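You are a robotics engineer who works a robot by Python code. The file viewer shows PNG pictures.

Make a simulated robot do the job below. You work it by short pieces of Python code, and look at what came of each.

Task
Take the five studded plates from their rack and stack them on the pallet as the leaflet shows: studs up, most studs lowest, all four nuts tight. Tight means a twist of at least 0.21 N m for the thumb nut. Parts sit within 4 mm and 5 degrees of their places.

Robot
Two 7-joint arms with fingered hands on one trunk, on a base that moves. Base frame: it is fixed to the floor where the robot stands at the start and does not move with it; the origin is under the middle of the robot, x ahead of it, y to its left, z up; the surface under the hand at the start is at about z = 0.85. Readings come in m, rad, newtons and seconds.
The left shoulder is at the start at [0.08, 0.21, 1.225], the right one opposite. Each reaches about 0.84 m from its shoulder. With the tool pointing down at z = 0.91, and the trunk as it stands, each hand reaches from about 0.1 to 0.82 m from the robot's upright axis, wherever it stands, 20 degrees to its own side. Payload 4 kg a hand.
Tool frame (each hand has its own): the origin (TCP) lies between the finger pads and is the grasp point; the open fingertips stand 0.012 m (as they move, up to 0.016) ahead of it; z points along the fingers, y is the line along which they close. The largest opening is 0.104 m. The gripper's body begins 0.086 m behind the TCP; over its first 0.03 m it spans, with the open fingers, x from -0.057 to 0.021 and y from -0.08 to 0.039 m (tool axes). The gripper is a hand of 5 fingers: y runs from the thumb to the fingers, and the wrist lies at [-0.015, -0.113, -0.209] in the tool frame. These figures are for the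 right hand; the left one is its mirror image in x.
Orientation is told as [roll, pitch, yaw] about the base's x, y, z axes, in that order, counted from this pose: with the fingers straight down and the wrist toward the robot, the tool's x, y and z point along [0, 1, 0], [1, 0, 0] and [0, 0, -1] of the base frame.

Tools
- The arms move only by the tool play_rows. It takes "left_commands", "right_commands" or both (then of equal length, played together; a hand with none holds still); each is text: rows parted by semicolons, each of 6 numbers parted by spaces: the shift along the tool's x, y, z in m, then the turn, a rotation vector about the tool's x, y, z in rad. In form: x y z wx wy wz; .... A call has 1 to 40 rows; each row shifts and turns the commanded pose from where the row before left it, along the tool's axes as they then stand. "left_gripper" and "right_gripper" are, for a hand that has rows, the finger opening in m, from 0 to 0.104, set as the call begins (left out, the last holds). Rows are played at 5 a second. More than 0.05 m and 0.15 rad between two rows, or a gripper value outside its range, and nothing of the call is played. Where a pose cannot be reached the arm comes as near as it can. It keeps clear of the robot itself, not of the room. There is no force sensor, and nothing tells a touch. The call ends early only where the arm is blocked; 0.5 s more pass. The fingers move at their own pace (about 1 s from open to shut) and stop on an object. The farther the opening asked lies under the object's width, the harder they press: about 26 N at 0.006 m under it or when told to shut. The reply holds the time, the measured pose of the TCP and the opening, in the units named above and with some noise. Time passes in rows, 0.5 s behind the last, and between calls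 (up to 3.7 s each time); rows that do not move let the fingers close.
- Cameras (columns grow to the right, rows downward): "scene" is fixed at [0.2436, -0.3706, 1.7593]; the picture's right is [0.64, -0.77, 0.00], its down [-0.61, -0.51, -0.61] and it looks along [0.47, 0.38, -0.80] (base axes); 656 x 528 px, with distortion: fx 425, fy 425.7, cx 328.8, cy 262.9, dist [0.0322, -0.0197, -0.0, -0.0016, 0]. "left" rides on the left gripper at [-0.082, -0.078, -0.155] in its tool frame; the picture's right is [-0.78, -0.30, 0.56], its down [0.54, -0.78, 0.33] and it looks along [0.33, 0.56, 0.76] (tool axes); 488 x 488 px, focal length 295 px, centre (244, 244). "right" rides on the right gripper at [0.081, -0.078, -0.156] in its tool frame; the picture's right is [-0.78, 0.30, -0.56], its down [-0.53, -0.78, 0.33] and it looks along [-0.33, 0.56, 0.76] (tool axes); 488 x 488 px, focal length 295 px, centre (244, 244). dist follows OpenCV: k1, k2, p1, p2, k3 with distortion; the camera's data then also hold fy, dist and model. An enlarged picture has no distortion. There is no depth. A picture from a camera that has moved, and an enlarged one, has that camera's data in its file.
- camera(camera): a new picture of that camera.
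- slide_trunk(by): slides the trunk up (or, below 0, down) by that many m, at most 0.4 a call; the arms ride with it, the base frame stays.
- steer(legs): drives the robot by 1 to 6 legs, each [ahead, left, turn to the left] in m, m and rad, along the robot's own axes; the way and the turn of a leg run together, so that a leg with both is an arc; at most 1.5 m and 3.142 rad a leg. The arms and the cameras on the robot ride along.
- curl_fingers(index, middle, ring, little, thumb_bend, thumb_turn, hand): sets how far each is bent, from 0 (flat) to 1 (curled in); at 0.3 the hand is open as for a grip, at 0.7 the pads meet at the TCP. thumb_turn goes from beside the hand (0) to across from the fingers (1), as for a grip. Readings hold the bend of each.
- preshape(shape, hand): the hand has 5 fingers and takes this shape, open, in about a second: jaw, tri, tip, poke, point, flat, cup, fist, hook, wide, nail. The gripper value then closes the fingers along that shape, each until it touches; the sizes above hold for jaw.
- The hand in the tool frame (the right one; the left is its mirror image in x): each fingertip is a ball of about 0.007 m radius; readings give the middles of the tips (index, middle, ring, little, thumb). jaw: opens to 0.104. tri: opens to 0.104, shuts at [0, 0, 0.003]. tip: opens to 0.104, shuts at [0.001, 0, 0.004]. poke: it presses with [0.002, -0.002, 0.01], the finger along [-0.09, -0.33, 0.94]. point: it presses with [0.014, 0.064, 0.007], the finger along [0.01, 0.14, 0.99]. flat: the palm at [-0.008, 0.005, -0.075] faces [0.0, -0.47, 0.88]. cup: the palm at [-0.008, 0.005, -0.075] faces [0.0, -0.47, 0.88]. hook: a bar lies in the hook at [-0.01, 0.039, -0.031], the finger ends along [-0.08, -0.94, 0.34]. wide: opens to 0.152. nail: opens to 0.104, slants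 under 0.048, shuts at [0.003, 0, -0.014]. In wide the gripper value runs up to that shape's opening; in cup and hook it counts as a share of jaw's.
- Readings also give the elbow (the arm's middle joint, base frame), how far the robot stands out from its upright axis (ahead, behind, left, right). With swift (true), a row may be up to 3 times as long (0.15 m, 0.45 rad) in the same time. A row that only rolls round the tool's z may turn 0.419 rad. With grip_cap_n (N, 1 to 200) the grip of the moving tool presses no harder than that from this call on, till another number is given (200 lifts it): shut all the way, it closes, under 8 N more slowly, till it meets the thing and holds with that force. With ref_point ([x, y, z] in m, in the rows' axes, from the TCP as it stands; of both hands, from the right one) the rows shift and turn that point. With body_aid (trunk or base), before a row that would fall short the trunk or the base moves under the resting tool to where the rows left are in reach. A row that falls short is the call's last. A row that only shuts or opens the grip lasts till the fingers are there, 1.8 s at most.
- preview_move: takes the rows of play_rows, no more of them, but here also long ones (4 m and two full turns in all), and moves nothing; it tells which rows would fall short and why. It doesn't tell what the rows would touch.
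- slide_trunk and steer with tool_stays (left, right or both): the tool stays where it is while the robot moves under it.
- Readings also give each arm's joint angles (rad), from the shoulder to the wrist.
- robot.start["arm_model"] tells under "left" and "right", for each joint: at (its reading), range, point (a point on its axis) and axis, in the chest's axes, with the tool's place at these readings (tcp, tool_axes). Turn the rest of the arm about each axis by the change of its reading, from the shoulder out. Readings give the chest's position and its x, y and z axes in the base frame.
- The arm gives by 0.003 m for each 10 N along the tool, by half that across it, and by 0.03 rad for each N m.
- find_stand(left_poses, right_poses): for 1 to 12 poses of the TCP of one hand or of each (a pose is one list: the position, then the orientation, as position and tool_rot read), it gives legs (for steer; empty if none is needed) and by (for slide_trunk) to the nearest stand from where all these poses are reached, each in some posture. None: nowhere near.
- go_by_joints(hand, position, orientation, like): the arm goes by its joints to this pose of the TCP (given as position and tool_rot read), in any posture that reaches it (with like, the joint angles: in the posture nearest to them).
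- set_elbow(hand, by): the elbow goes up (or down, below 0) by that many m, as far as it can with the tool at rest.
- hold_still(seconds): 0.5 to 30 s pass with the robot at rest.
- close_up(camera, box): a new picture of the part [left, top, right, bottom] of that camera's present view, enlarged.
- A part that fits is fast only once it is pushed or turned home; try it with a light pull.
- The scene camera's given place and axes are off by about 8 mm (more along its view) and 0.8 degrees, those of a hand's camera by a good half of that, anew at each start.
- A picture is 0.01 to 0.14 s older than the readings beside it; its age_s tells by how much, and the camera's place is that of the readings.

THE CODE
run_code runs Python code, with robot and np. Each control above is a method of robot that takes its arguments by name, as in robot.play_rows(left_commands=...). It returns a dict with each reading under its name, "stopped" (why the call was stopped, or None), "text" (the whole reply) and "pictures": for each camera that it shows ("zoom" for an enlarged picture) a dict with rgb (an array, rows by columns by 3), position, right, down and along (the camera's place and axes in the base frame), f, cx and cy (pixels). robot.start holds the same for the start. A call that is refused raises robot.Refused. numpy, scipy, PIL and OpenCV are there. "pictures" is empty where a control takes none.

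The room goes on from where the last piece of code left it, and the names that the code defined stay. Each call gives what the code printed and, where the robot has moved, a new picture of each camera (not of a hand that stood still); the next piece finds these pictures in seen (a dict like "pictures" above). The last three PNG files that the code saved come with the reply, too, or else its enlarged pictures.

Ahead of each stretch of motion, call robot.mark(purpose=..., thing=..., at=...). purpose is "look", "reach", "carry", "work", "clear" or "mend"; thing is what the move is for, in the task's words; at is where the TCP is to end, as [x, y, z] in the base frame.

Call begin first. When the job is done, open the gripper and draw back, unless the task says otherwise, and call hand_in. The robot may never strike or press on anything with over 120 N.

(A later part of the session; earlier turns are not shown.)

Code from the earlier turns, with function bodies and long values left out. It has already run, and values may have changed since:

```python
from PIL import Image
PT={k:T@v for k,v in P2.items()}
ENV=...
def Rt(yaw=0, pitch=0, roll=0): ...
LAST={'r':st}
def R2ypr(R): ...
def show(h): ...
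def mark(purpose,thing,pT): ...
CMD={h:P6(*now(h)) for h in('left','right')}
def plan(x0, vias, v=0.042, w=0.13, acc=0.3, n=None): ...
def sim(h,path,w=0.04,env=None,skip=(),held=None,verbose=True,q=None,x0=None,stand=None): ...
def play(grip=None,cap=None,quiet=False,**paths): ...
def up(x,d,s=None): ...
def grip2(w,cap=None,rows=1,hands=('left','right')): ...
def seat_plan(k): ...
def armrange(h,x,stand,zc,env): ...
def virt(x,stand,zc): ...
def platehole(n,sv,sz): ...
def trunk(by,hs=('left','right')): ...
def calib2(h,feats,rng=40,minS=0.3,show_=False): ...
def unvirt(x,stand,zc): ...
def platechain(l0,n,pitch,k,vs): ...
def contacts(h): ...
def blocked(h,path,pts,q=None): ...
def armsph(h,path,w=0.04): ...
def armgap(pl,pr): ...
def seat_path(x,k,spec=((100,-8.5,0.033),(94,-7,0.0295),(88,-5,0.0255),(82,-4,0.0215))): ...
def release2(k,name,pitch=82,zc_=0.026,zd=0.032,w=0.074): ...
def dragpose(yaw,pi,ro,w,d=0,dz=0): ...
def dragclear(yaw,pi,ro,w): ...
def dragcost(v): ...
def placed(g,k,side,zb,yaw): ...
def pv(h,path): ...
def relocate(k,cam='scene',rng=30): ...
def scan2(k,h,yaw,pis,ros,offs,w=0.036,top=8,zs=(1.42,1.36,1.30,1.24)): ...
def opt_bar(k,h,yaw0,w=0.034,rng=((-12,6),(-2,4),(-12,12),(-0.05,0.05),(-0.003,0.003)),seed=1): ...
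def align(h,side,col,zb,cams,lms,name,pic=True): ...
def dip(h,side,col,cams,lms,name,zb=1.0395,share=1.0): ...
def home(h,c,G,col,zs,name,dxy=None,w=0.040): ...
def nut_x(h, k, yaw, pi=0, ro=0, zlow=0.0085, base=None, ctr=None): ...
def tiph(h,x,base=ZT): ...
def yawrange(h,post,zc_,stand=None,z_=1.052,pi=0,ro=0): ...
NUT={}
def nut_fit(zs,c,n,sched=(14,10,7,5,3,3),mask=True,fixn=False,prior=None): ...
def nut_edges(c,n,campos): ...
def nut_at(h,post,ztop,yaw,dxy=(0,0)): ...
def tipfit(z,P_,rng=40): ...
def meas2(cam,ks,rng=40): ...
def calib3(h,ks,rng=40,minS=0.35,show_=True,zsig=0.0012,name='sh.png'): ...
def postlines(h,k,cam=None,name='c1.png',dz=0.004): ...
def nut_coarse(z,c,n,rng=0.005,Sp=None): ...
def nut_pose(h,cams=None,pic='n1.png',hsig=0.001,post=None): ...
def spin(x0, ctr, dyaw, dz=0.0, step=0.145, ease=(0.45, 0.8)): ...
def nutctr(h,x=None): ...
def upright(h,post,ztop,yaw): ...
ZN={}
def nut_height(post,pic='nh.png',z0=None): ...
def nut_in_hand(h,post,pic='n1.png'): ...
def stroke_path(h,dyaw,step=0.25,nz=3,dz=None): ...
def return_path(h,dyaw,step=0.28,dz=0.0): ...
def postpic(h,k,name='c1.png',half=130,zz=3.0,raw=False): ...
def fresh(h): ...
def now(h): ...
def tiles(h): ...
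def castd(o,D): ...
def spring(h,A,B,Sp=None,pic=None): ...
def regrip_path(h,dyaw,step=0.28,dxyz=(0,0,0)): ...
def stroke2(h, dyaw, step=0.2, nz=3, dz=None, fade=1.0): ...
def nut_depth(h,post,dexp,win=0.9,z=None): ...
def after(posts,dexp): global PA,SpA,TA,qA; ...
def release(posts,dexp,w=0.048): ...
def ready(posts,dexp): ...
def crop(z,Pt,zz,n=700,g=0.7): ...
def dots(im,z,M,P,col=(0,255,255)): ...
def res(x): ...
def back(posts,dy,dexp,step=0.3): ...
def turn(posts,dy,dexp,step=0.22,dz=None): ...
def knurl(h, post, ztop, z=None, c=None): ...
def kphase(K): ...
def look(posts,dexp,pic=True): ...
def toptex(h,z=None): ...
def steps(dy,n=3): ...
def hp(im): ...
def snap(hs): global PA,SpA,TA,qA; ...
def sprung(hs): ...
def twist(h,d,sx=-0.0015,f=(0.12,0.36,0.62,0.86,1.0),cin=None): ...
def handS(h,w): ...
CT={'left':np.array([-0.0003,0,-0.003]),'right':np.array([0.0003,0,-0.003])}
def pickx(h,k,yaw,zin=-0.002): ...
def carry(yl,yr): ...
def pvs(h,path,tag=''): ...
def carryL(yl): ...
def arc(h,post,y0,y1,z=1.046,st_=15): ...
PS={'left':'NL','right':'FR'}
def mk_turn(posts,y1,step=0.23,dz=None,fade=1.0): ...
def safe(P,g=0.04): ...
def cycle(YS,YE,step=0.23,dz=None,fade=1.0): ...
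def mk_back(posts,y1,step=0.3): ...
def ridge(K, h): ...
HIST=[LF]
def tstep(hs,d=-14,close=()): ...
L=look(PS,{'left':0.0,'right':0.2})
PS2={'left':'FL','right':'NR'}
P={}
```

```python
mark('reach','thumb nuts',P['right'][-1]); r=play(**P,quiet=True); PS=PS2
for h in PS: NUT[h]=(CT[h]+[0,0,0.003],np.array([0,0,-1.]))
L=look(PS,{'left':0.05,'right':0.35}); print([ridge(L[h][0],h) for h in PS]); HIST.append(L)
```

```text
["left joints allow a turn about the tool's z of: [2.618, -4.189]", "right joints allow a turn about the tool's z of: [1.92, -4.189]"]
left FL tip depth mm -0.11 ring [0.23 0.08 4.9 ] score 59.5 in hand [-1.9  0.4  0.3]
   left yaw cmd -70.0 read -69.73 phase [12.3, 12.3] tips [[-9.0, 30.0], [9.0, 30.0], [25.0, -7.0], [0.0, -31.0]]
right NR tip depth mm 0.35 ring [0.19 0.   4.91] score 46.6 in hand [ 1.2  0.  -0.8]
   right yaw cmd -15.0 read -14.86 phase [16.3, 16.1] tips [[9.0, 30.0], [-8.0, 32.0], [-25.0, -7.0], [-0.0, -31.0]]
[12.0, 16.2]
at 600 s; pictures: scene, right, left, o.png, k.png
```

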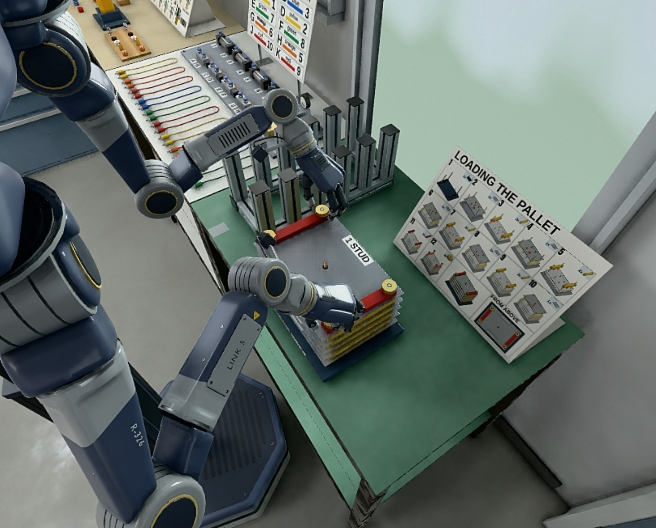

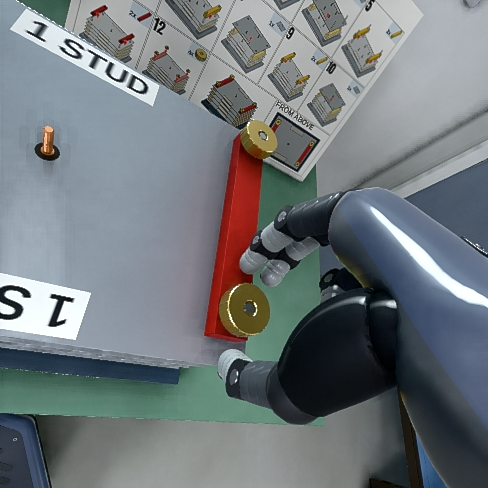

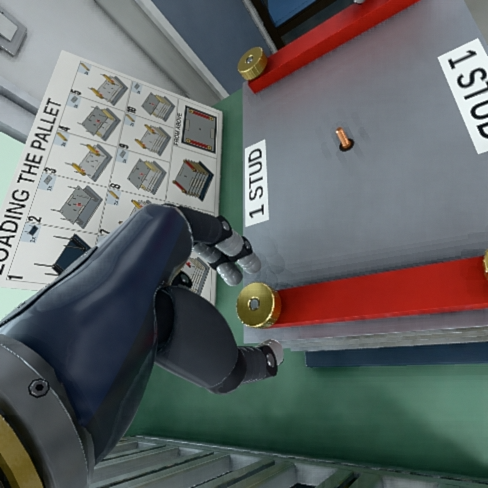

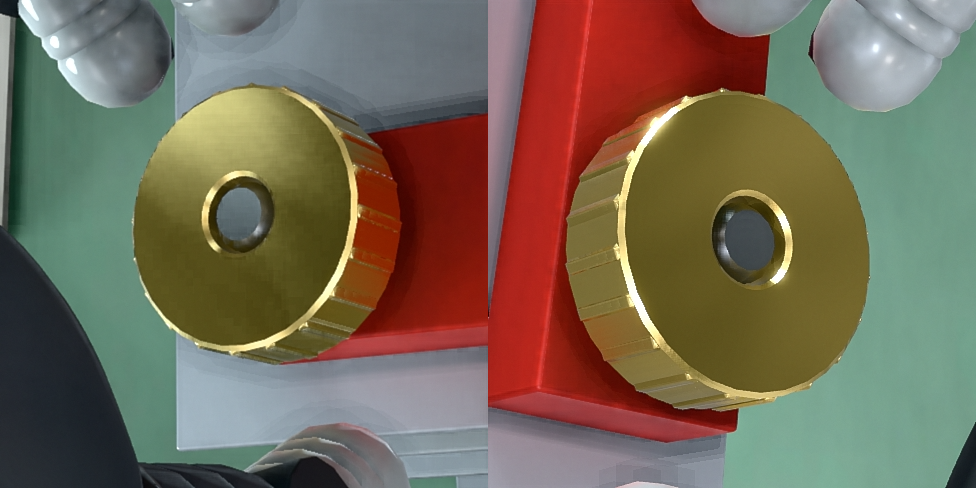

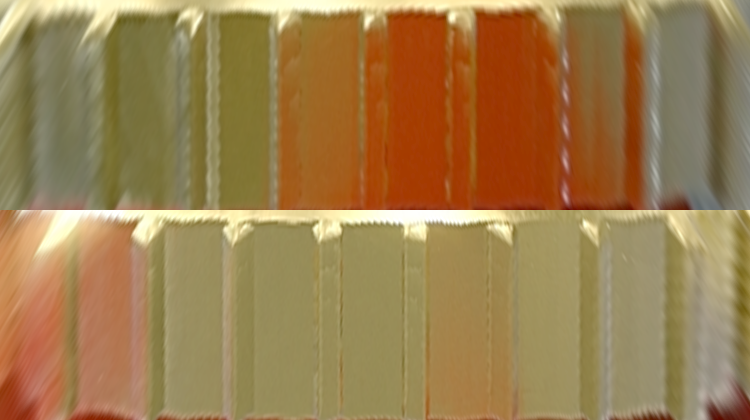

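```python
CT['left']=np.array([-0.001,0,-0.0027]); CT['right']=np.array([-0.0005,0,-0.0028])
P={h:[CMD[h]+np.r_[Rt(*CMD[h][3:])@(HIST[-1][h][2]-CT[h])*f,0,0,0] for f in(0.6,1.0)] for h in PS}
mark('reach','thumb nuts',P['right'][-1]); play(**P,quiet=True)
for h in PS: NUT[h]=(CT[h].copy(),np.array([0,0,-1.]))
L=look(PS,{'left':0.05,'right':0.35},pic=False); HIST.append(L)
tstep(['left','right'],close=('left','right'))
if all(abs(HIST[-1][h][2][0])<0.0035 for h in PS): tstep(['left','right'])
```

```text
["left joints allow a turn about the tool's z of: [2.618, -4.189]", "right joints allow a turn about the tool's z of: [1.92, -4.189]"]
left FL tip depth mm -0.11 ring [0.2  0.05 4.9 ] score 59.6 in hand [-1.8  0.8 -2.6]
   left yaw cmd -70.0 read -69.72 phase [12.3, 12.2] tips [[-9.0, 30.0], [9.0, 30.0], [25.0, -7.0], [0.0, -31.0]]
right NR tip depth mm 0.39 ring [ 0.26 -0.02  4.9 ] score 43.8 in hand [-0.4 -0.  -3.3]
   right yaw cmd -15.0 read -14.84 phase [16.5, 16.1] tips [[9.0, 30.0], [-8.0, 32.0], [-25.0, -7.0], [-0.0, -31.0]]
rows [7, 7] gap 0.175 0
preview: every row is in reach
["left joints allow a turn about the tool's z of: [2.443, -4.363]", "right joints allow a turn about the tool's z of: [1.571, -4.363]"]
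left FL tip depth mm -0.03 ring [0.23 0.3  4.9 ] score 59.1 in hand [-2.1  0.8 -3. ]
   left yaw cmd -84.0 read -83.45 phase [9.6, 12.2] tips [[-11.0, 17.0], [10.0, 13.0], [26.0, -5.0], [-4.0, -16.0]]
right NR tip depth mm 0.46 ring [0.26 0.08 4.82] score 59.5 in hand [-1.7  0.  -3.1]
   right yaw cmd -29.0 read -28.59 phase [13.8, 14.8] tips [[9.0, 14.0], [-8.0, 17.0], [-25.0, -6.0], [-5.0, -18.0]]
   => left nut turned 0.8 tips z [0.0043 0.0036 0.0024]
   => right nut turned 1.8 tips z [0.0039 0.0036 0.0025]
rows [3, 3] gap 0.153 2
preview: every row is in reach
["left joints allow a turn about the tool's z of: [2.269, -4.712]", "right joints allow a turn about the tool's z of: [1.396, -4.712]"]
left FL tip depth mm -0.01 ring [0.26 0.25 4.91] score 59.8 in hand [-3.6  1.8 -2.3]
   left yaw cmd -98.0 read -96.75 phase [11.8, 11.0] tips [[-10.0, 17.0], [9.0, 12.0], [25.0, -3.0], [-3.0, -16.0]]
right NR tip depth mm 0.2 ring [0.19 0.1  4.89] score 59.5 in hand [-1.8 -0.5 -3.3]
   right yaw cmd -43.0 read -42.41 phase [16.3, 17.3] tips [[8.0, 13.0], [-10.0, 16.0], [-25.0, -6.0], [-4.0, -18.0]]
   => left nut turned 0.0 tips z [0.0047 0.0022 0.0022]
   => right nut turned 15.4 tips z [0.0043 0.0038 0.003 ]
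at 605 s; pictures: scene, right, left, o.png, k.png
```

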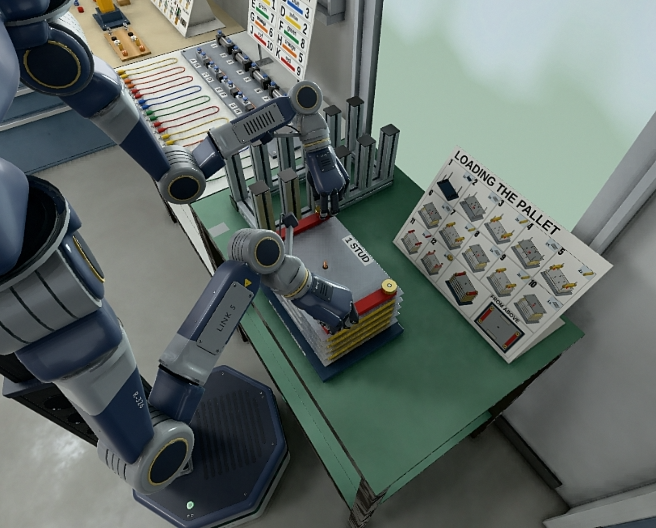

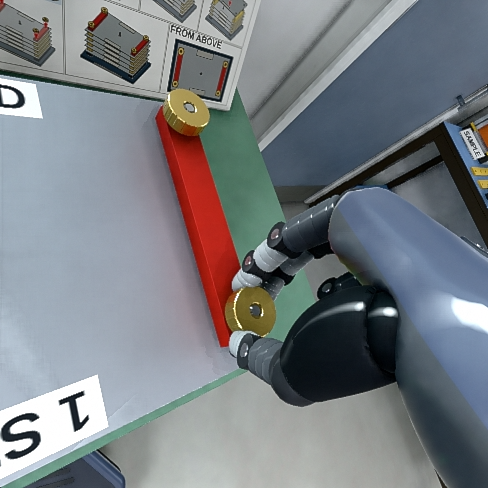

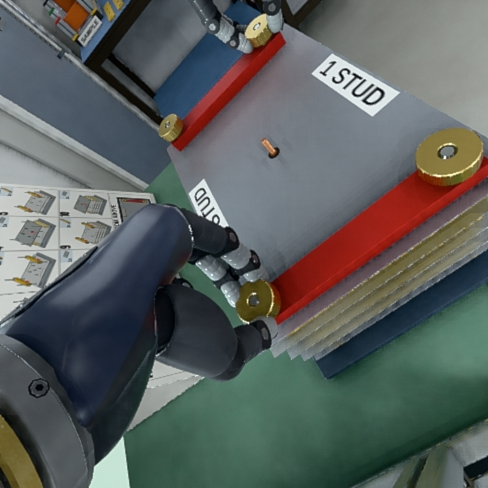

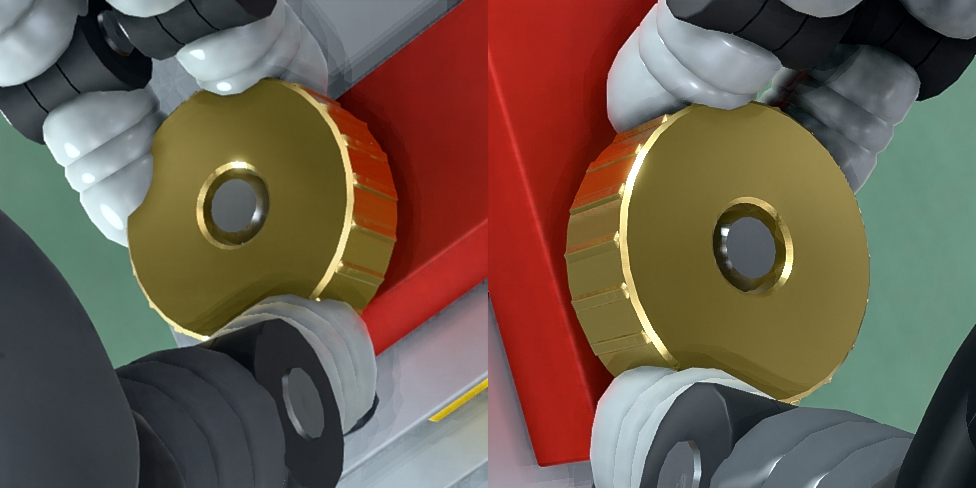

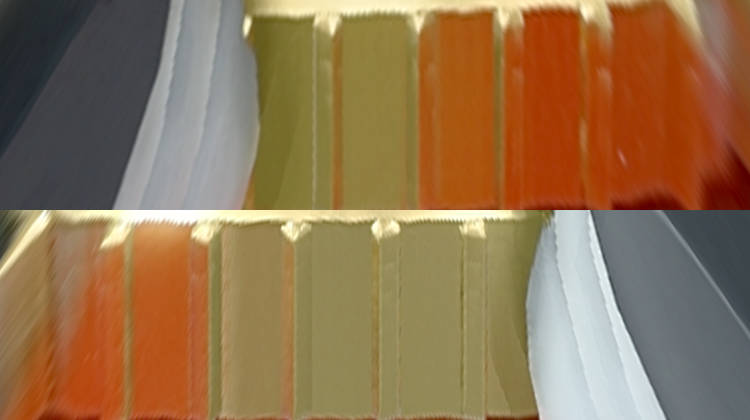

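```python
P={'left':[CMD['left'].copy()]*3,'right':twist('right',-9,sx=-0.0003,f=(0.25,0.7,1.0))}
mark('work','thumb nut',P['right'][-1]); r=play(**P,grip={'left':0.046},quiet=True); sprung(['left'])
L=look(PS,{'left':0.0,'right':0.3})
for h in PS: print('   =>',h,'nut turned',round((ridge(HIST[-1][h][0],h)-ridge(L[h][0],h)+3)%18-3,1),ridge(L[h][0],h))
HIST.append(L); snap(['right']); Image.fromarray(np.vstack([H['right'][0][1] for H in HIST[-4:]])).save('k.png'); print([round(H['right'][0][0][0],1) for H in HIST[-4:]])
```

```text
["left joints allow a turn about the tool's z of: [2.269, -4.712]", "right joints allow a turn about the tool's z of: [1.222, -1.745]"]
left reading moved [ 0.1 -0.9 -0.7] [ 0.1   0.29 -0.78]
left moved mm [-2.21 -2.74 -0.16] turned deg [ 0.103  0.134 -0.68 ] n 82 med res 0.23 -> twist N m 0.396
left FL tip depth mm 0.1 ring [0.25 0.   4.88] score 32.8 in hand [-1.8 -1.6 -3.1]
   left yaw cmd -98.0 read -97.54 phase [12.2, 12.5] tips [[-9.0, 30.0], [9.0, 30.0], [25.0, -6.0], [0.0, -31.0]]
right NR tip depth mm -0.6 ring [-0.29  0.55  4.84] score 2.6 in hand [-0.8 -8.3 -3.1]
   right yaw cmd -52.0 read -52.08 phase [16.6, 16.8] tips [[7.0, 10.0], [-10.0, 12.0], [-25.0, -6.0], [15.0, 9.0]]
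   => left nut turned -1.2 12.5
   => right nut turned 0.4 16.6
[np.float64(40.4), np.float64(26.2), np.float64(12.1), np.float64(-0.1)]
at 607 s; pictures: scene, right, left, o.png, k.png
```

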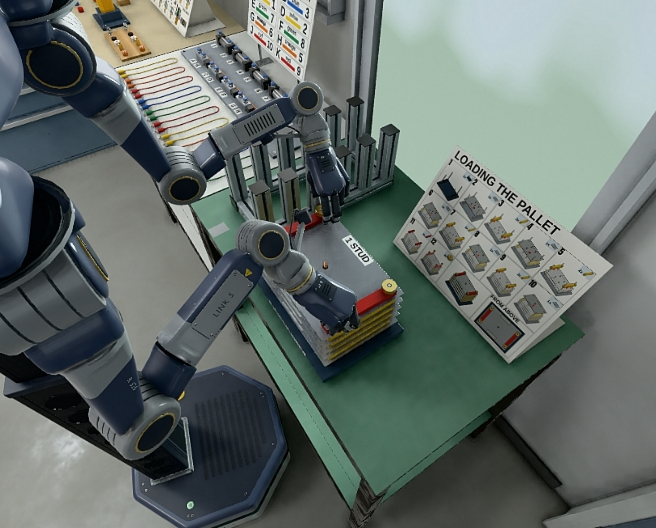

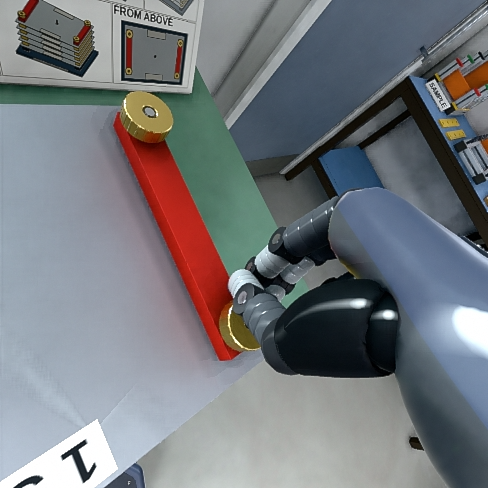

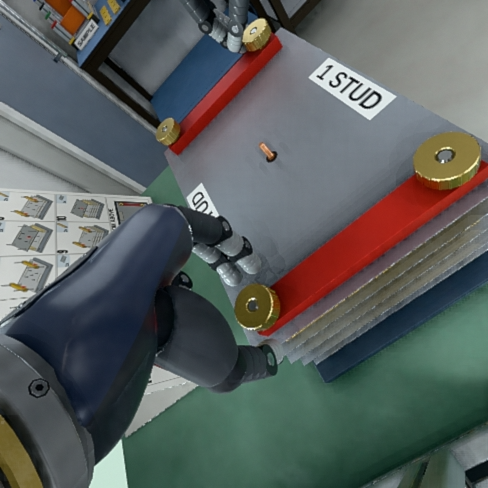

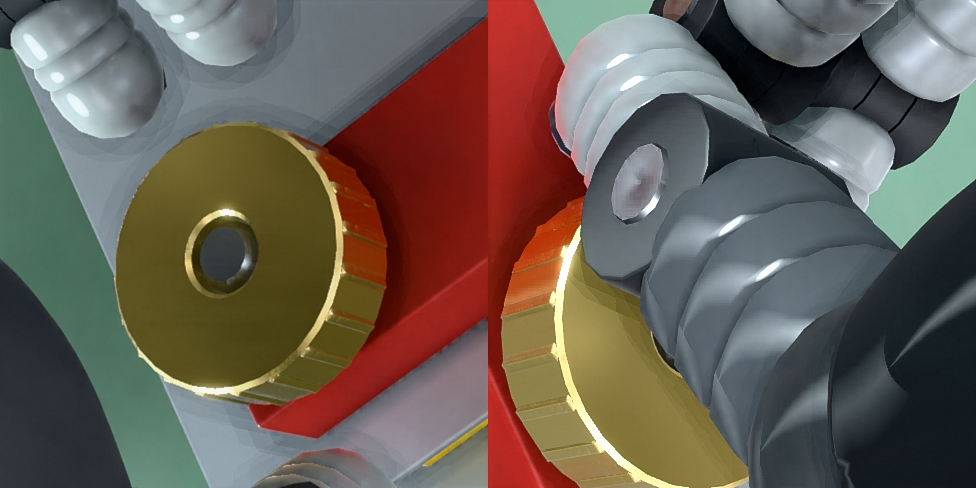

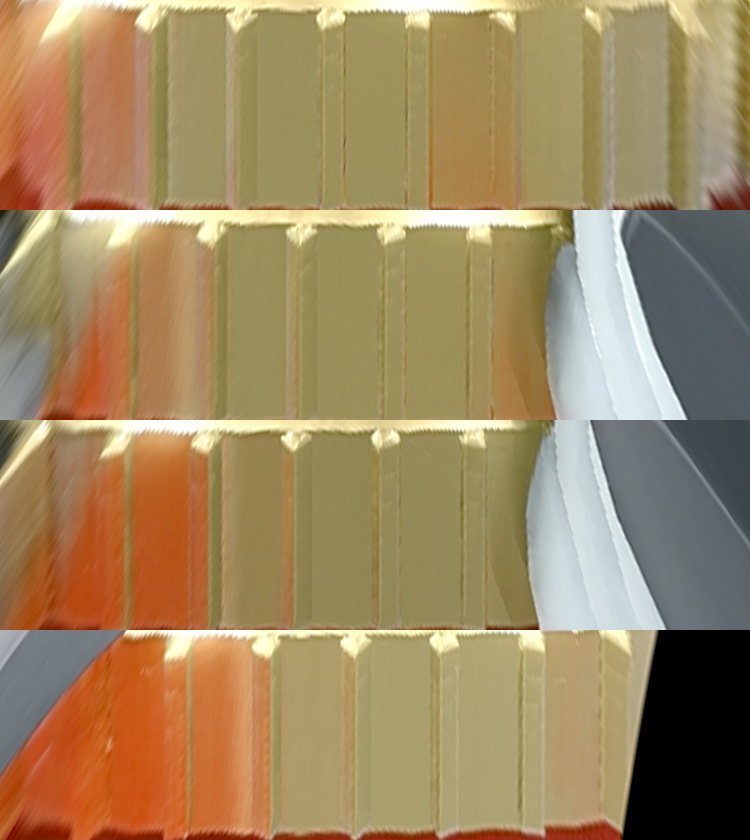

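```python
print(LAST['r']['right_fingertips'],((now('right')[0]-CMD['right'][:3])*1000).round(1))
mark('clear','thumb nut',CMD['right']); grip2(0.048,hands=('right',)); L=look({'right':'NR'},{'right':0.3}); print(ridge(L['right'][0],'right'))
Image.fromarray(np.vstack([HIST[-2]['right'][0][1],HIST[-1]['right'][0][1],L['right'][0][1]])).save('k.png'); print(L['right'][0][0][0])
```

```text
[[0.007, 0.0099, 0.0031], [-0.0097, 0.0124, 0.0025], [-0.0247, -0.0057, -0.0654], [-0.0372, -0.0051, -0.0705], [0.0154, 0.0093, -0.0084]] [ 5.9 -8.1  4.6]
right t 609.4 [0.5573 0.0401 1.0441] [-51.97   0.11   0.17] w 0.0494 q [1.22, 0.04, -1.83, 1.88, -0.58, -1.63, 1.16] elbow [0.21 0.02 1.15]
   tips [[0.0085, 0.0309, 0.0041], [-0.0094, 0.0307, 0.0032], [-0.0251, -0.0071, -0.0547], [-0.0363, -0.0078, -0.0624], [0.0005, -0.0315, 0.002]]
right NR tip depth mm 0.38 ring [ 0.16 -0.05  4.89] score 58.6 in hand [ 1.1  0.6 -1.8]
   right yaw cmd -52.0 read -51.9 phase [6.0, 5.6] tips [[8.0, 31.0], [-9.0, 31.0], [-25.0, -7.0], [0.0, -32.0]]
5.7
3.8938464120162593
at 609 s; pictures: scene, right, o.png, k.png
```

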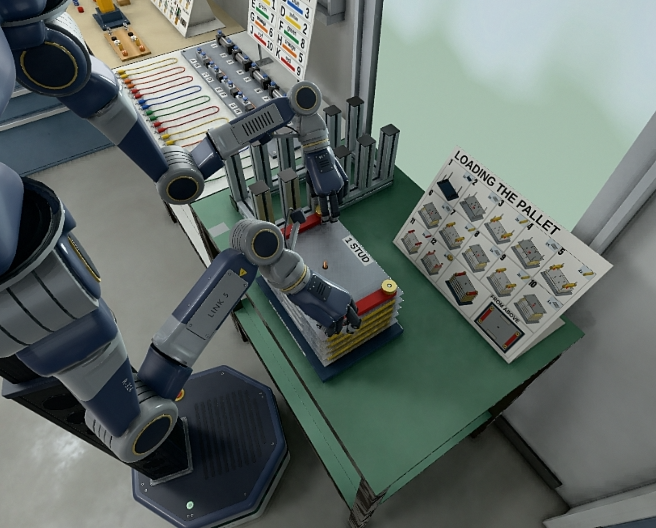

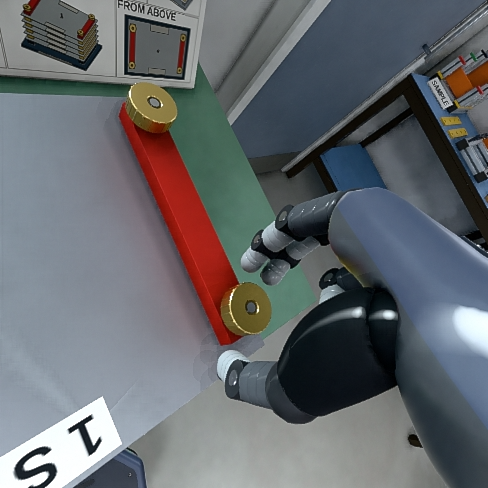

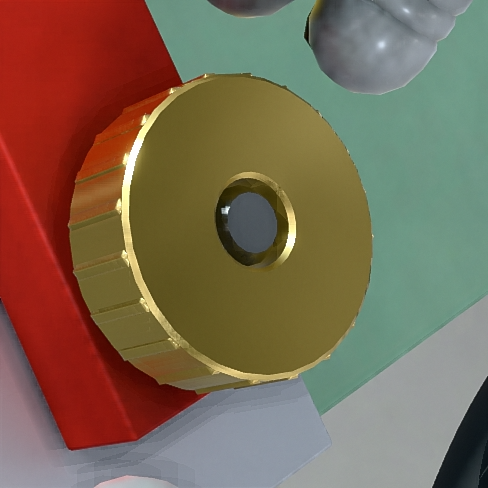

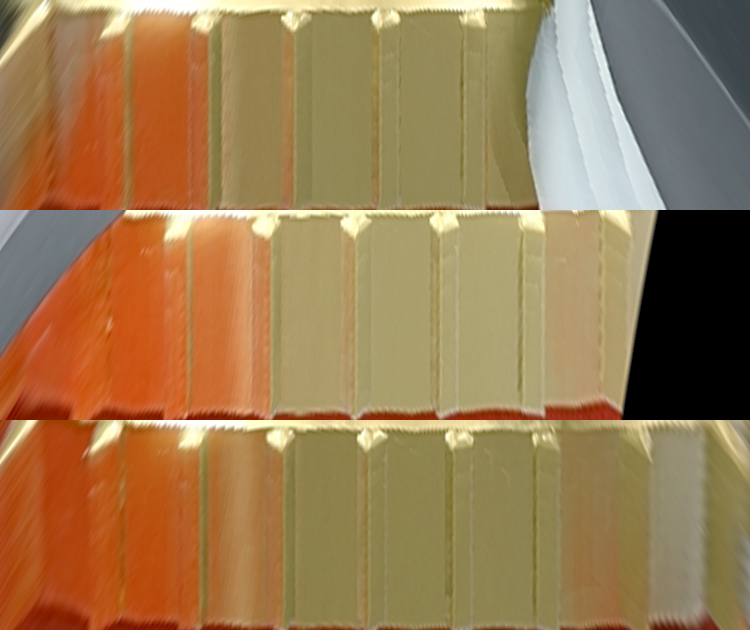

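```python
h='right'; NUT[h]=(L[h][2].copy(),np.array([0,0,-1.])); CT[h]=np.array([0.0002,0,-0.003])
pr=regrip_path(h,32,step=0.2); mark('mend','thumb nut',pr[-1]); play(right=pr,quiet=True); NUT[h]=(CT[h].copy(),np.array([0,0,-1.]))
L=dict(HIST[-1]); L.update(look({h:'NR'},{h:0.3},pic=False)); HIST.append(L); print(ridge(L[h][0],h))
tstep([h],close=(h,))
if abs(HIST[-1][h][2][0])<0.003: tstep([h],d=-12)
```

```text
["right joints allow a turn about the tool's z of: [1.745, -4.189]"]
right NR tip depth mm 0.46 ring [0.2 0.  4.9] score 44.1 in hand [-0.3 -1.4 -4.1]
   right yaw cmd -20.0 read -19.71 phase [6.0, 5.5] tips [[8.0, 31.0], [-9.0, 31.0], [-25.0, -7.0], [0.0, -32.0]]
5.7
preview: every row is in reach
["right joints allow a turn about the tool's z of: [1.571, -1.396]"]
right NR tip depth mm 0.46 ring [ 0.19 -0.02  4.91] score 57.3 in hand [-0.9 -0.9 -3.6]
   right yaw cmd -34.0 read -34.01 phase [3.6, 4.2] tips [[9.0, 16.0], [-9.0, 16.0], [-25.0, -7.0], [-1.0, -20.0]]
   => right nut turned 2.0 tips z [0.003  0.0043 0.0012]
preview: every row is in reach
["right joints allow a turn about the tool's z of: [1.396, -1.571]"]
right NR tip depth mm 0.32 ring [ 0.08 -0.07  4.91] score 58.9 in hand [-1.1 -0.5 -3. ]
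   right yaw cmd -46.0 read -45.82 phase [9.7, 10.8] tips [[9.0, 16.0], [-9.0, 16.0], [-25.0, -5.0], [-1.0, -20.0]]
   => right nut turned 11.2 tips z [0.003  0.0043 0.0012]
at 614 s; pictures: scene, right, o.png, k.png
```

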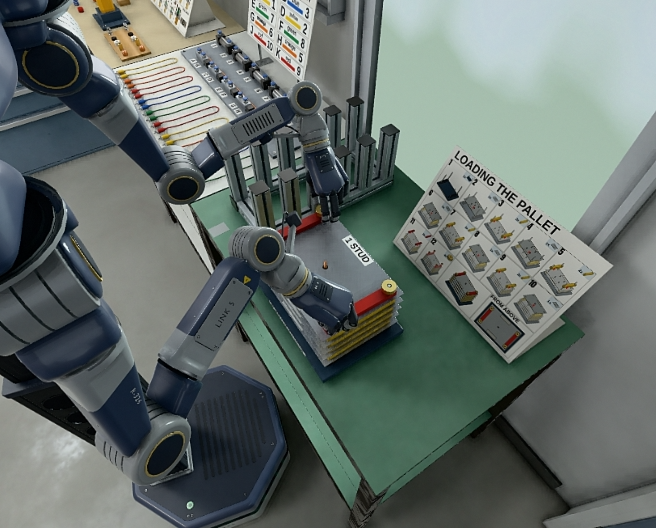

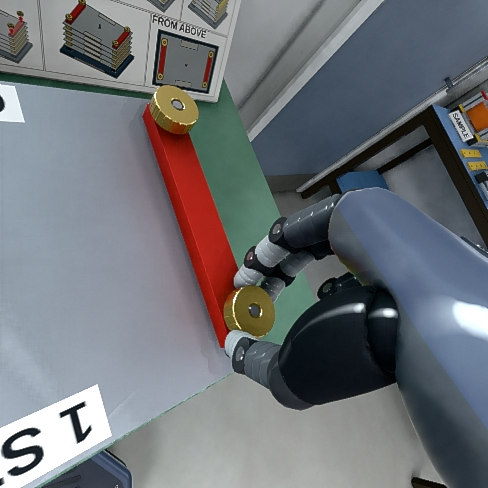

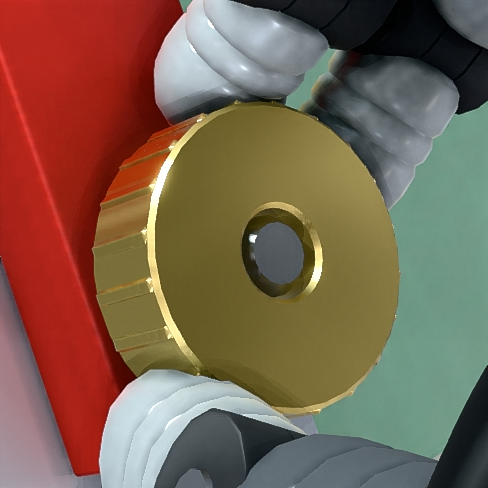

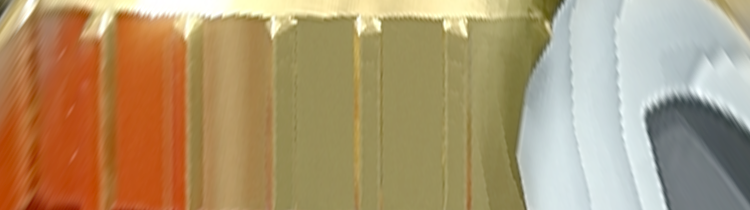

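```python
h='right'
tstep([h],d=-13)
if abs(HIST[-1][h][2][0])<0.003 and LAST['r']['right_fingertips'][4][0]>-0.0035: tstep([h],d=-13)
```

```text
preview: every row is in reach
["right joints allow a turn about the tool's z of: [1.047, -1.745]"]
right NR tip depth mm 0.36 ring [ 0.16 -0.02  4.9 ] score 58.1 in hand [-0.5 -0.2 -3.3]
   right yaw cmd -59.0 read -59.03 phase [15.4, 17.4] tips [[9.0, 16.0], [-10.0, 16.0], [-26.0, -5.0], [0.0, -19.0]]
   => right nut turned 11.6 tips z [0.0037 0.0043 0.0021]
preview: every row is in reach
["right joints allow a turn about the tool's z of: [0.873, -2.094]"]
right NR tip depth mm 0.3 ring [ 0.19 -0.02  4.91] score 59.8 in hand [-0.6 -0.3 -3.3]
   right yaw cmd -72.0 read -71.77 phase [4.0, 5.5] tips [[9.0, 16.0], [-10.0, 16.0], [-26.0, -5.0], [-1.0, -19.0]]
   => right nut turned 11.7 tips z [0.0037 0.0031 0.0018]
at 617 s; pictures: scene, right, o.png, k.png
```

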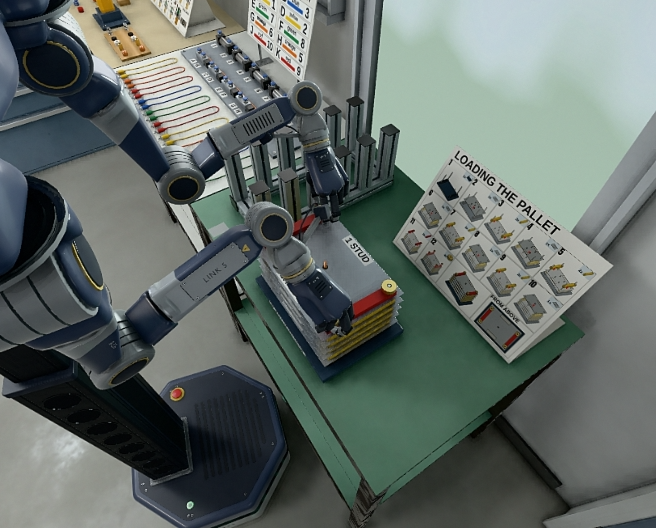

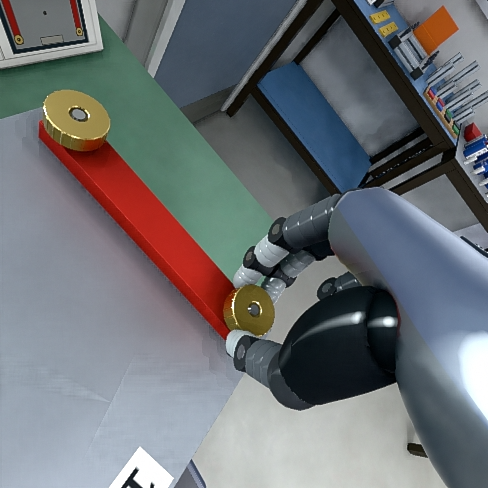

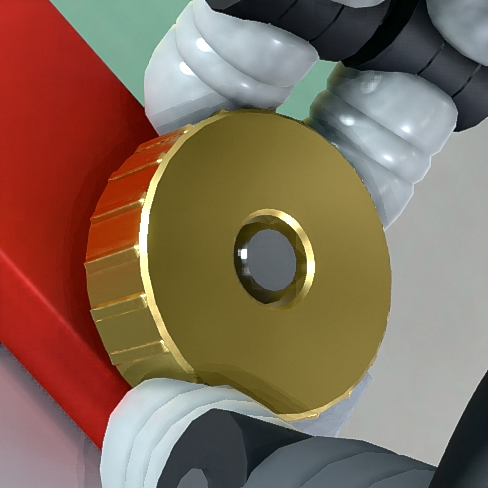

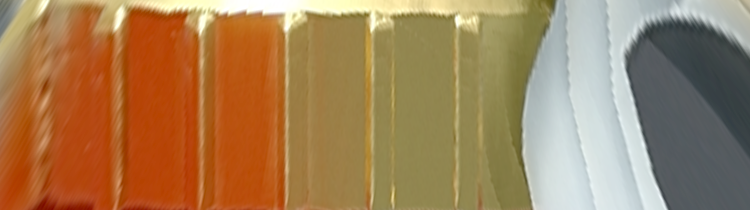

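```python
h='right'; mark('mend','thumb nut',CMD[h]); grip2(0.046,hands=(h,)); sprung([h]); L=look({h:'NR'},{h:0.3},pic=False); print(ridge(L[h][0],h))
NUT[h]=(L[h][2].copy(),np.array([0,0,-1.])); CT[h]=np.array([0.0,0,-0.003])
pr=regrip_path(h,67,step=0.25)
if pv(h,pr):
    play(right=pr,quiet=True); NUT[h]=(CT[h].copy(),np.array([0,0,-1.]))
    L=dict(HIST[-1]); L.update(look({h:'NR'},{h:0.3})); HIST.append(L); print(ridge(L[h][0],h))
```

```text
right t 618.1 [0.5574 0.0386 1.0422] [-71.96  -0.11   0.23] w 0.0463 q [1.42, -0.32, -1.82, 1.75, -0.94, -1.62, 1.23] elbow [0.22 0.12 1.16]
   tips [[0.0083, 0.0296, 0.004], [-0.0081, 0.0298, 0.004], [-0.0247, -0.0064, -0.0569], [-0.0372, -0.0079, -0.0641], [-0.0006, -0.031, 0.0031]]
right reading moved [-2.5  0.2  0.5] [ 0.02  0.13 -0.11]
right moved mm [-1.66 -0.54  0.12] turned deg [ 0.01   0.023 -0.117] n 101 med res 0.09 -> twist N m 0.068
right NR tip depth mm 0.36 ring [ 0.2  -0.05  4.9 ] score 51.5 in hand [ 1.4 -0.6 -3.5]
   right yaw cmd -72.0 read -71.88 phase [4.7, 5.4] tips [[8.0, 30.0], [-8.0, 30.0], [-25.0, -6.0], [-1.0, -31.0]]
5.5
7 every row is in reach
["right joints allow a turn about the tool's z of: [2.094, -0.873]"]
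right NR tip depth mm 0.32 ring [ 0.2  -0.02  4.89] score 44.2 in hand [ 0.6  0.1 -3.1]
   right yaw cmd -5.0 read -4.88 phase [5.4, 5.2] tips [[8.0, 30.0], [-8.0, 30.0], [-26.0, -7.0], [-1.0, -31.0]]
5.4
at 620 s; pictures: scene, right, o.png, k.png
```

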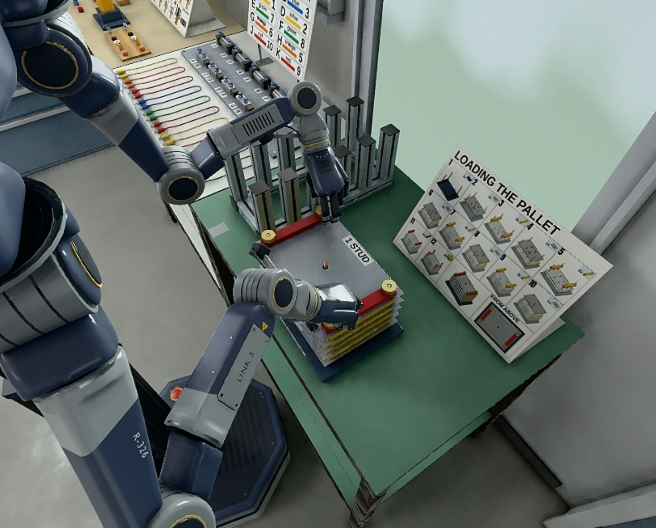

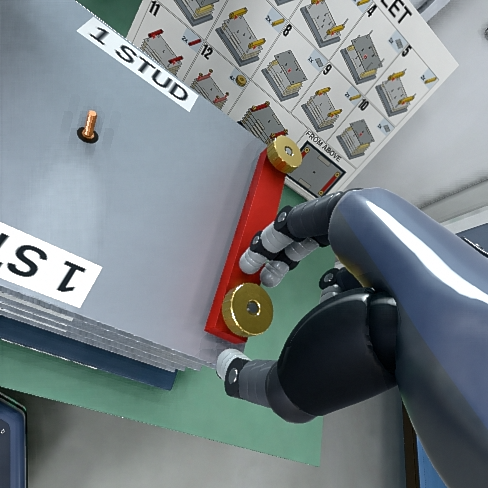

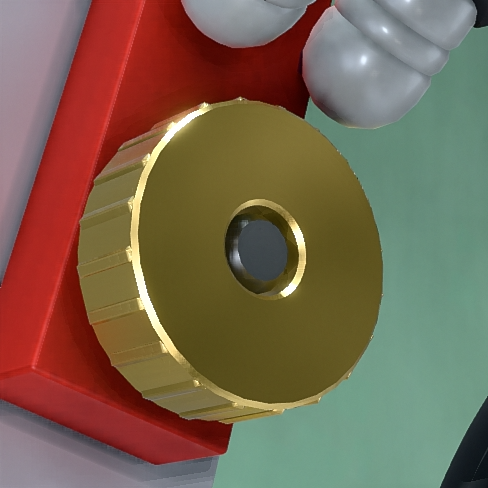

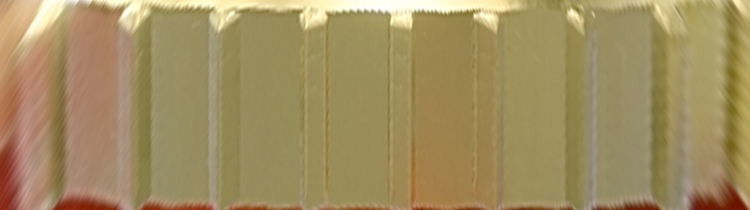

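```python
h='right'; print(PS, CMD[h].round(4)); show(h)
tstep([h],d=-12,close=(h,))
if abs(HIST[-1][h][2][0])<0.003: tstep([h],d=-12)
print(LAST['r']['right_fingertips'])
```

```text
{'left': 'FL', 'right': 'NR'} [ 0.5596  0.0432  1.0405 -5.      0.      0.    ]
right t 620.0 [0.5585 0.04   1.044 ] [-4.88 -0.21  0.35] w 0.0465 q [1.33, 0.65, -2.08, 2.01, 0.11, -1.16, 0.81] elbow [ 0.21 -0.15  1.22]
preview: every row is in reach
["right joints allow a turn about the tool's z of: [1.92, -4.189]"]
right NR tip depth mm 0.36 ring [ 0.2  -0.02  4.89] score 43.3 in hand [-1.  -0.6 -3.1]
   right yaw cmd -17.0 read -16.72 phase [4.4, 4.1] tips [[10.0, 15.0], [-10.0, 16.0], [-25.0, -4.0], [-3.0, -19.0]]
   => right nut turned 0.9 tips z [0.0043 0.0038 0.0019]
preview: every row is in reach
["right joints allow a turn about the tool's z of: [1.571, -1.396]"]
right NR tip depth mm 0.42 ring [0.29 0.1  4.82] score 57.8 in hand [-0.7 -0.7 -3.4]
   right yaw cmd -29.0 read -28.63 phase [7.4, 7.5] tips [[7.0, 16.0], [-10.0, 16.0], [-25.0, -4.0], [-0.0, -19.0]]
   => right nut turned 15.0 tips z [0.0036 0.0038 0.0015]
[[0.0071, 0.016, 0.0036], [-0.0103, 0.016, 0.0038], [-0.0252, -0.0042, -0.0664], [-0.037, -0.0051, -0.0714], [-0.0004, -0.0191, 0.0015]]
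at 624 s; pictures: scene, right, o.png, k.png
```

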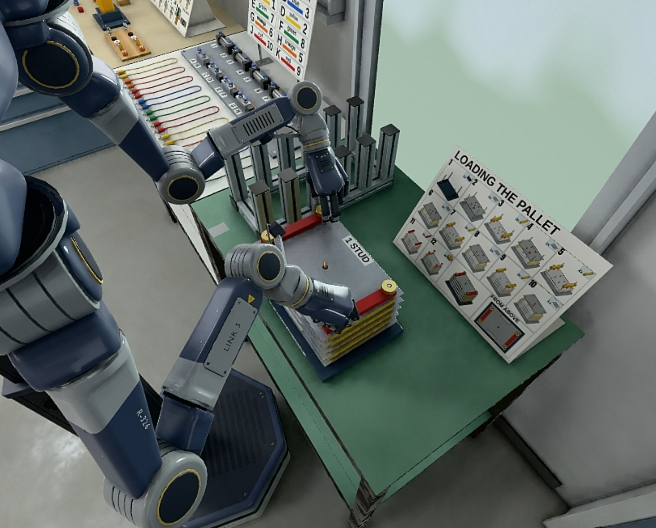

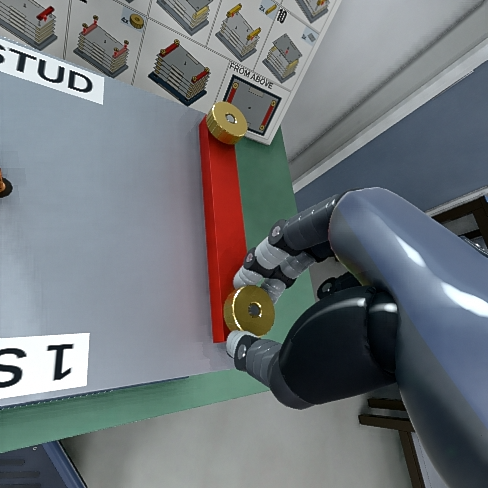

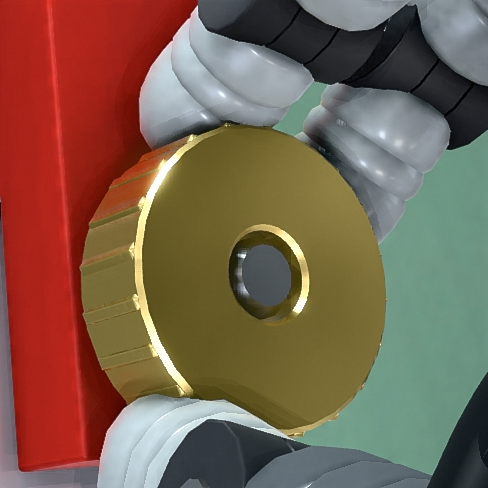

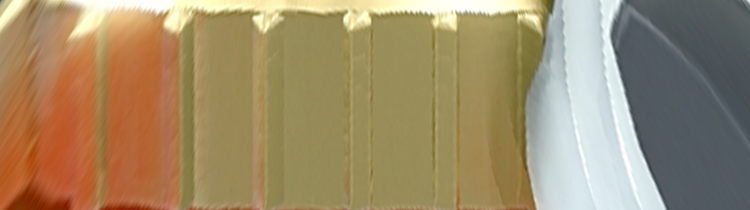

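```python
h='right'
tstep([h],d=-12); lag=R2ypr(now(h)[1])[0]-CMD[h][3]; print('lag',round(lag,2),round(np.degrees(LAST['r']['right_tool_rot'][2]),2))
tu=(ridge(HIST[-2][h][0],h)-ridge(HIST[-1][h][0],h)+2)%18-2
if abs(HIST[-1][h][2][0])<0.0025 and tu>7 and lag<0.9: tstep([h],d=-12); print('lag',round(R2ypr(now(h)[1])[0]-CMD[h][3],2))
print(LAST['r']['right_fingertips'])
```

```text
preview: every row is in reach
["right joints allow a turn about the tool's z of: [1.396, -1.571]"]
right NR tip depth mm 0.16 ring [ 0.15 -0.05  4.9 ] score 59.6 in hand [-1.3 -0.5 -3. ]
   right yaw cmd -41.0 read -40.41 phase [17.2, 17.9] tips [[7.0, 16.0], [-10.0, 16.0], [-25.0, -4.0], [-3.0, -19.0]]
   => right nut turned 8.1 tips z [0.0036 0.0038 0.0017]
lag 0.59 -56.84
preview: every row is in reach
["right joints allow a turn about the tool's z of: [1.222, -1.745]"]
right NR tip depth mm 0.18 ring [ 0.15 -0.07  4.9 ] score 60.0 in hand [-1.5 -1.1 -3. ]
   right yaw cmd -53.0 read -52.35 phase [16.8, 17.5] tips [[7.0, 16.0], [-10.0, 15.0], [-25.0, -4.0], [-4.0, -20.0]]
   => right nut turned 0.2 tips z [0.0036 0.0041 0.0022]
lag 0.65
[[0.0071, 0.016, 0.0036], [-0.0096, 0.0153, 0.0041], [-0.0252, -0.0042, -0.0664], [-0.037, -0.0051, -0.0714], [-0.0044, -0.0205, 0.0022]]
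at 626 s; pictures: scene, right, o.png, k.png
```

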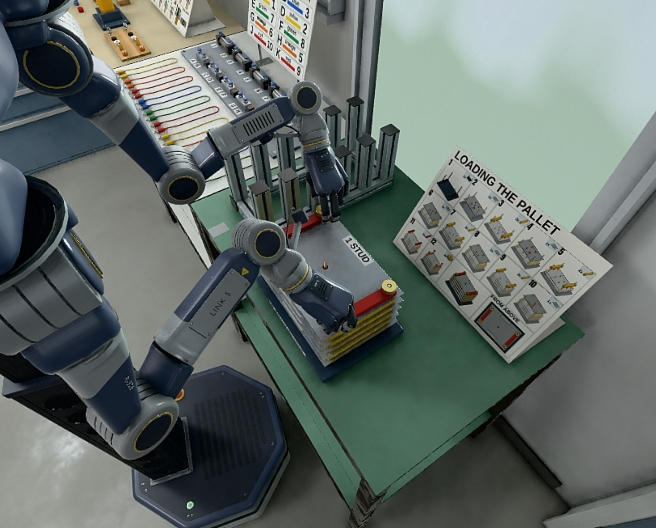

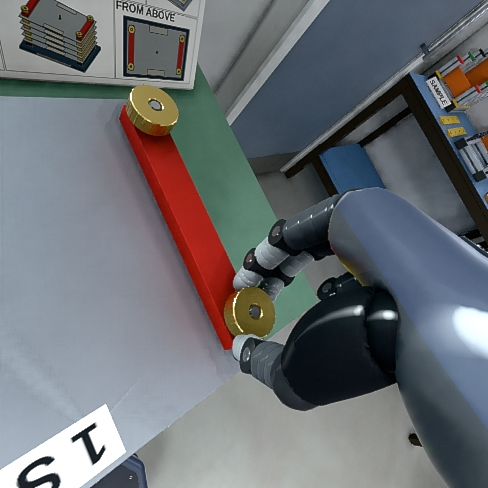

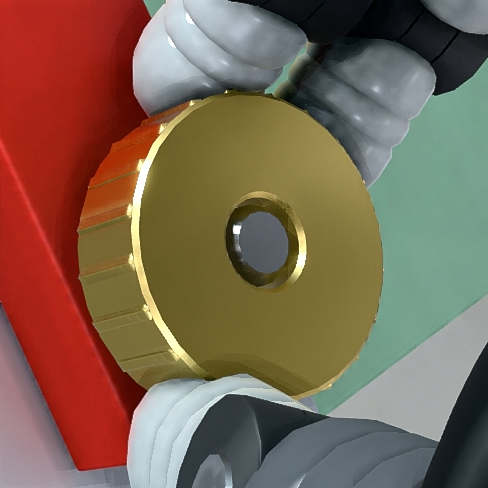

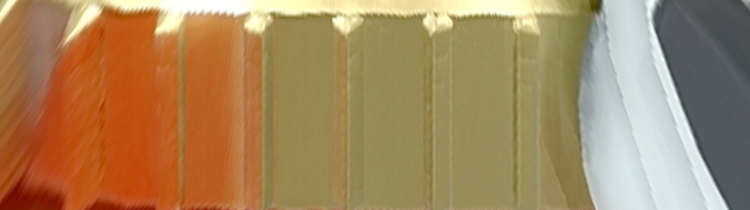

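```python
h='right'; mark('mend','thumb nut',CMD[h]); grip2(0.046,hands=(h,)); sprung([h]); L=dict(HIST[-1]); L.update(look({h:'NR'},{h:0.2})); HIST.append(L); print(ridge(L[h][0],h))
```

```text
right t 627.6 [0.5579 0.0387 1.0446] [-52.88   0.     0.34] w 0.0462 q [1.18, 0.02, -1.78, 1.87, -0.59, -1.63, 1.16] elbow [0.21 0.02 1.15]
   tips [[0.0091, 0.0306, 0.0043], [-0.009, 0.0311, 0.0047], [-0.0245, -0.0053, -0.0567], [-0.0374, -0.0076, -0.0638], [-0.0017, -0.0314, 0.0023]]
right reading moved [-0.5  0.3  0.3] [ 0.23 -0.1  -0.47]
right moved mm [-1.76 -0.56  0.64] turned deg [ 0.143  0.086 -0.589] n 111 med res 0.07 -> twist N m 0.343
right NR tip depth mm 0.28 ring [0.2  0.03 4.88] score 58.4 in hand [ 0.6 -0.9 -3. ]
   right yaw cmd -53.0 read -52.83 phase [17.3, 17.6] tips [[9.0, 31.0], [-9.0, 31.0], [-24.0, -5.0], [-2.0, -31.0]]
17.5
at 628 s; pictures: scene, right, o.png, k.png
```

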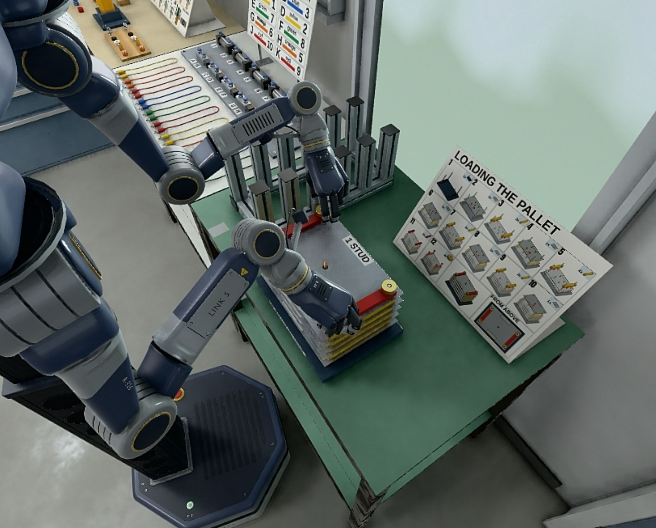

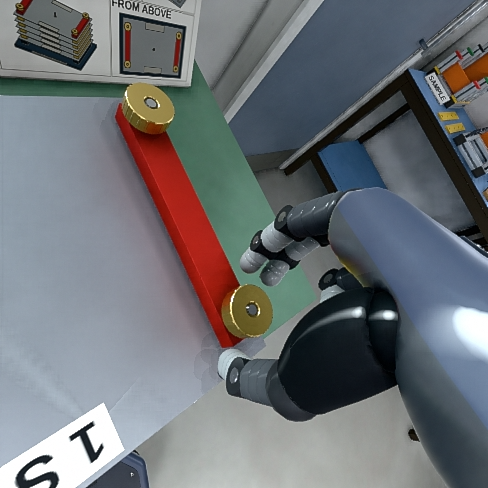

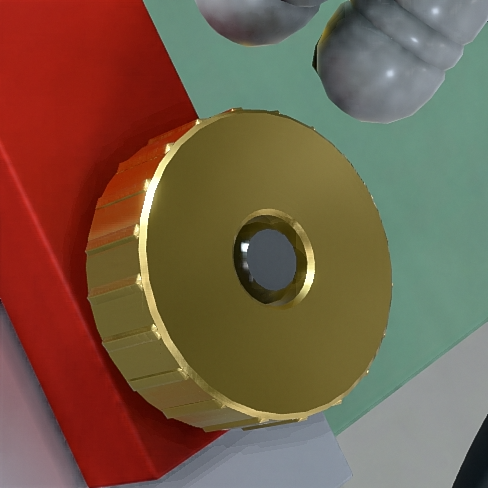

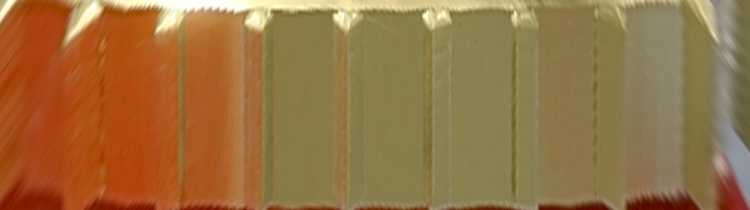

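```python
h='right'; NUT[h]=(HIST[-1][h][2].copy(),np.array([0,0,-1.])); CT[h]=np.array([-0.0003,0,-0.0027])
pr=regrip_path(h,31,step=0.2); mark('work','thumb nut',pr[-1]); play(right=pr,quiet=True); NUT[h]=(CT[h].copy(),np.array([0,0,-1.]))
L=dict(HIST[-1]); L.update(look({h:'NR'},{h:0.25},pic=False)); HIST.append(L); print(ridge(L[h][0],h))
tstep([h],d=-14,close=(h,)); print(LAST['r']['right_fingertips'])
if abs(HIST[-1][h][2][0])<0.003: tstep([h],d=-12); print(LAST['r']['right_fingertips'])
Image.fromarray(np.vstack([H[h][0][1] for H in HIST[-3:]])).save('k.png'); print([round(H[h][0][0][0],1) for H in HIST[-3:]])
```

```text
["right joints allow a turn about the tool's z of: [1.745, -1.222]"]
right NR tip depth mm 0.35 ring [0.24 0.03 4.91] score 49.4 in hand [ 0.1  0.5 -3.1]
   right yaw cmd -22.0 read -21.66 phase [0.1, 17.5] tips [[9.0, 31.0], [-9.0, 31.0], [-26.0, -7.0], [-0.0, -31.0]]
18.0
preview: every row is in reach
["right joints allow a turn about the tool's z of: [1.571, -1.396]"]
right NR tip depth mm 0.34 ring [0.3  0.18 4.8 ] score 60.0 in hand [-1.4  0.7 -2.9]
   right yaw cmd -36.0 read -35.65 phase [0.5, 16.9] tips [[10.0, 16.0], [-10.0, 18.0], [-25.0, -4.0], [-4.0, -18.0]]
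   => right nut turned 0.4 tips z [0.0027 0.0035 0.0026]
[[0.01, 0.0158, 0.0027], [-0.0101, 0.0184, 0.0035], [-0.0246, -0.0044, -0.065], [-0.036, -0.0046, -0.07], [-0.0042, -0.0183, 0.0026]]
preview: every row is in reach
["right joints allow a turn about the tool's z of: [1.396, -1.571]"]
right NR tip depth mm 0.2 ring [ 0.09 -0.02  4.9 ] score 60.0 in hand [-2.7  1.  -2.3]
   right yaw cmd -48.0 read -47.31 phase [17.2, 17.6] tips [[9.0, 16.0], [-9.0, 18.0], [-25.0, -4.0], [-6.0, -17.0]]
   => right nut turned 0.4 tips z [0.0037 0.0037 0.0014]
[[0.0093, 0.0156, 0.0037], [-0.0094, 0.0175, 0.0037], [-0.0246, -0.0044, -0.065], [-0.036, -0.0046, -0.07], [-0.0058, -0.0166, 0.0014]]
[np.float64(33.9), np.float64(19.6), np.float64(7.2)]
at 633 s; pictures: scene, right, o.png, k.png
```

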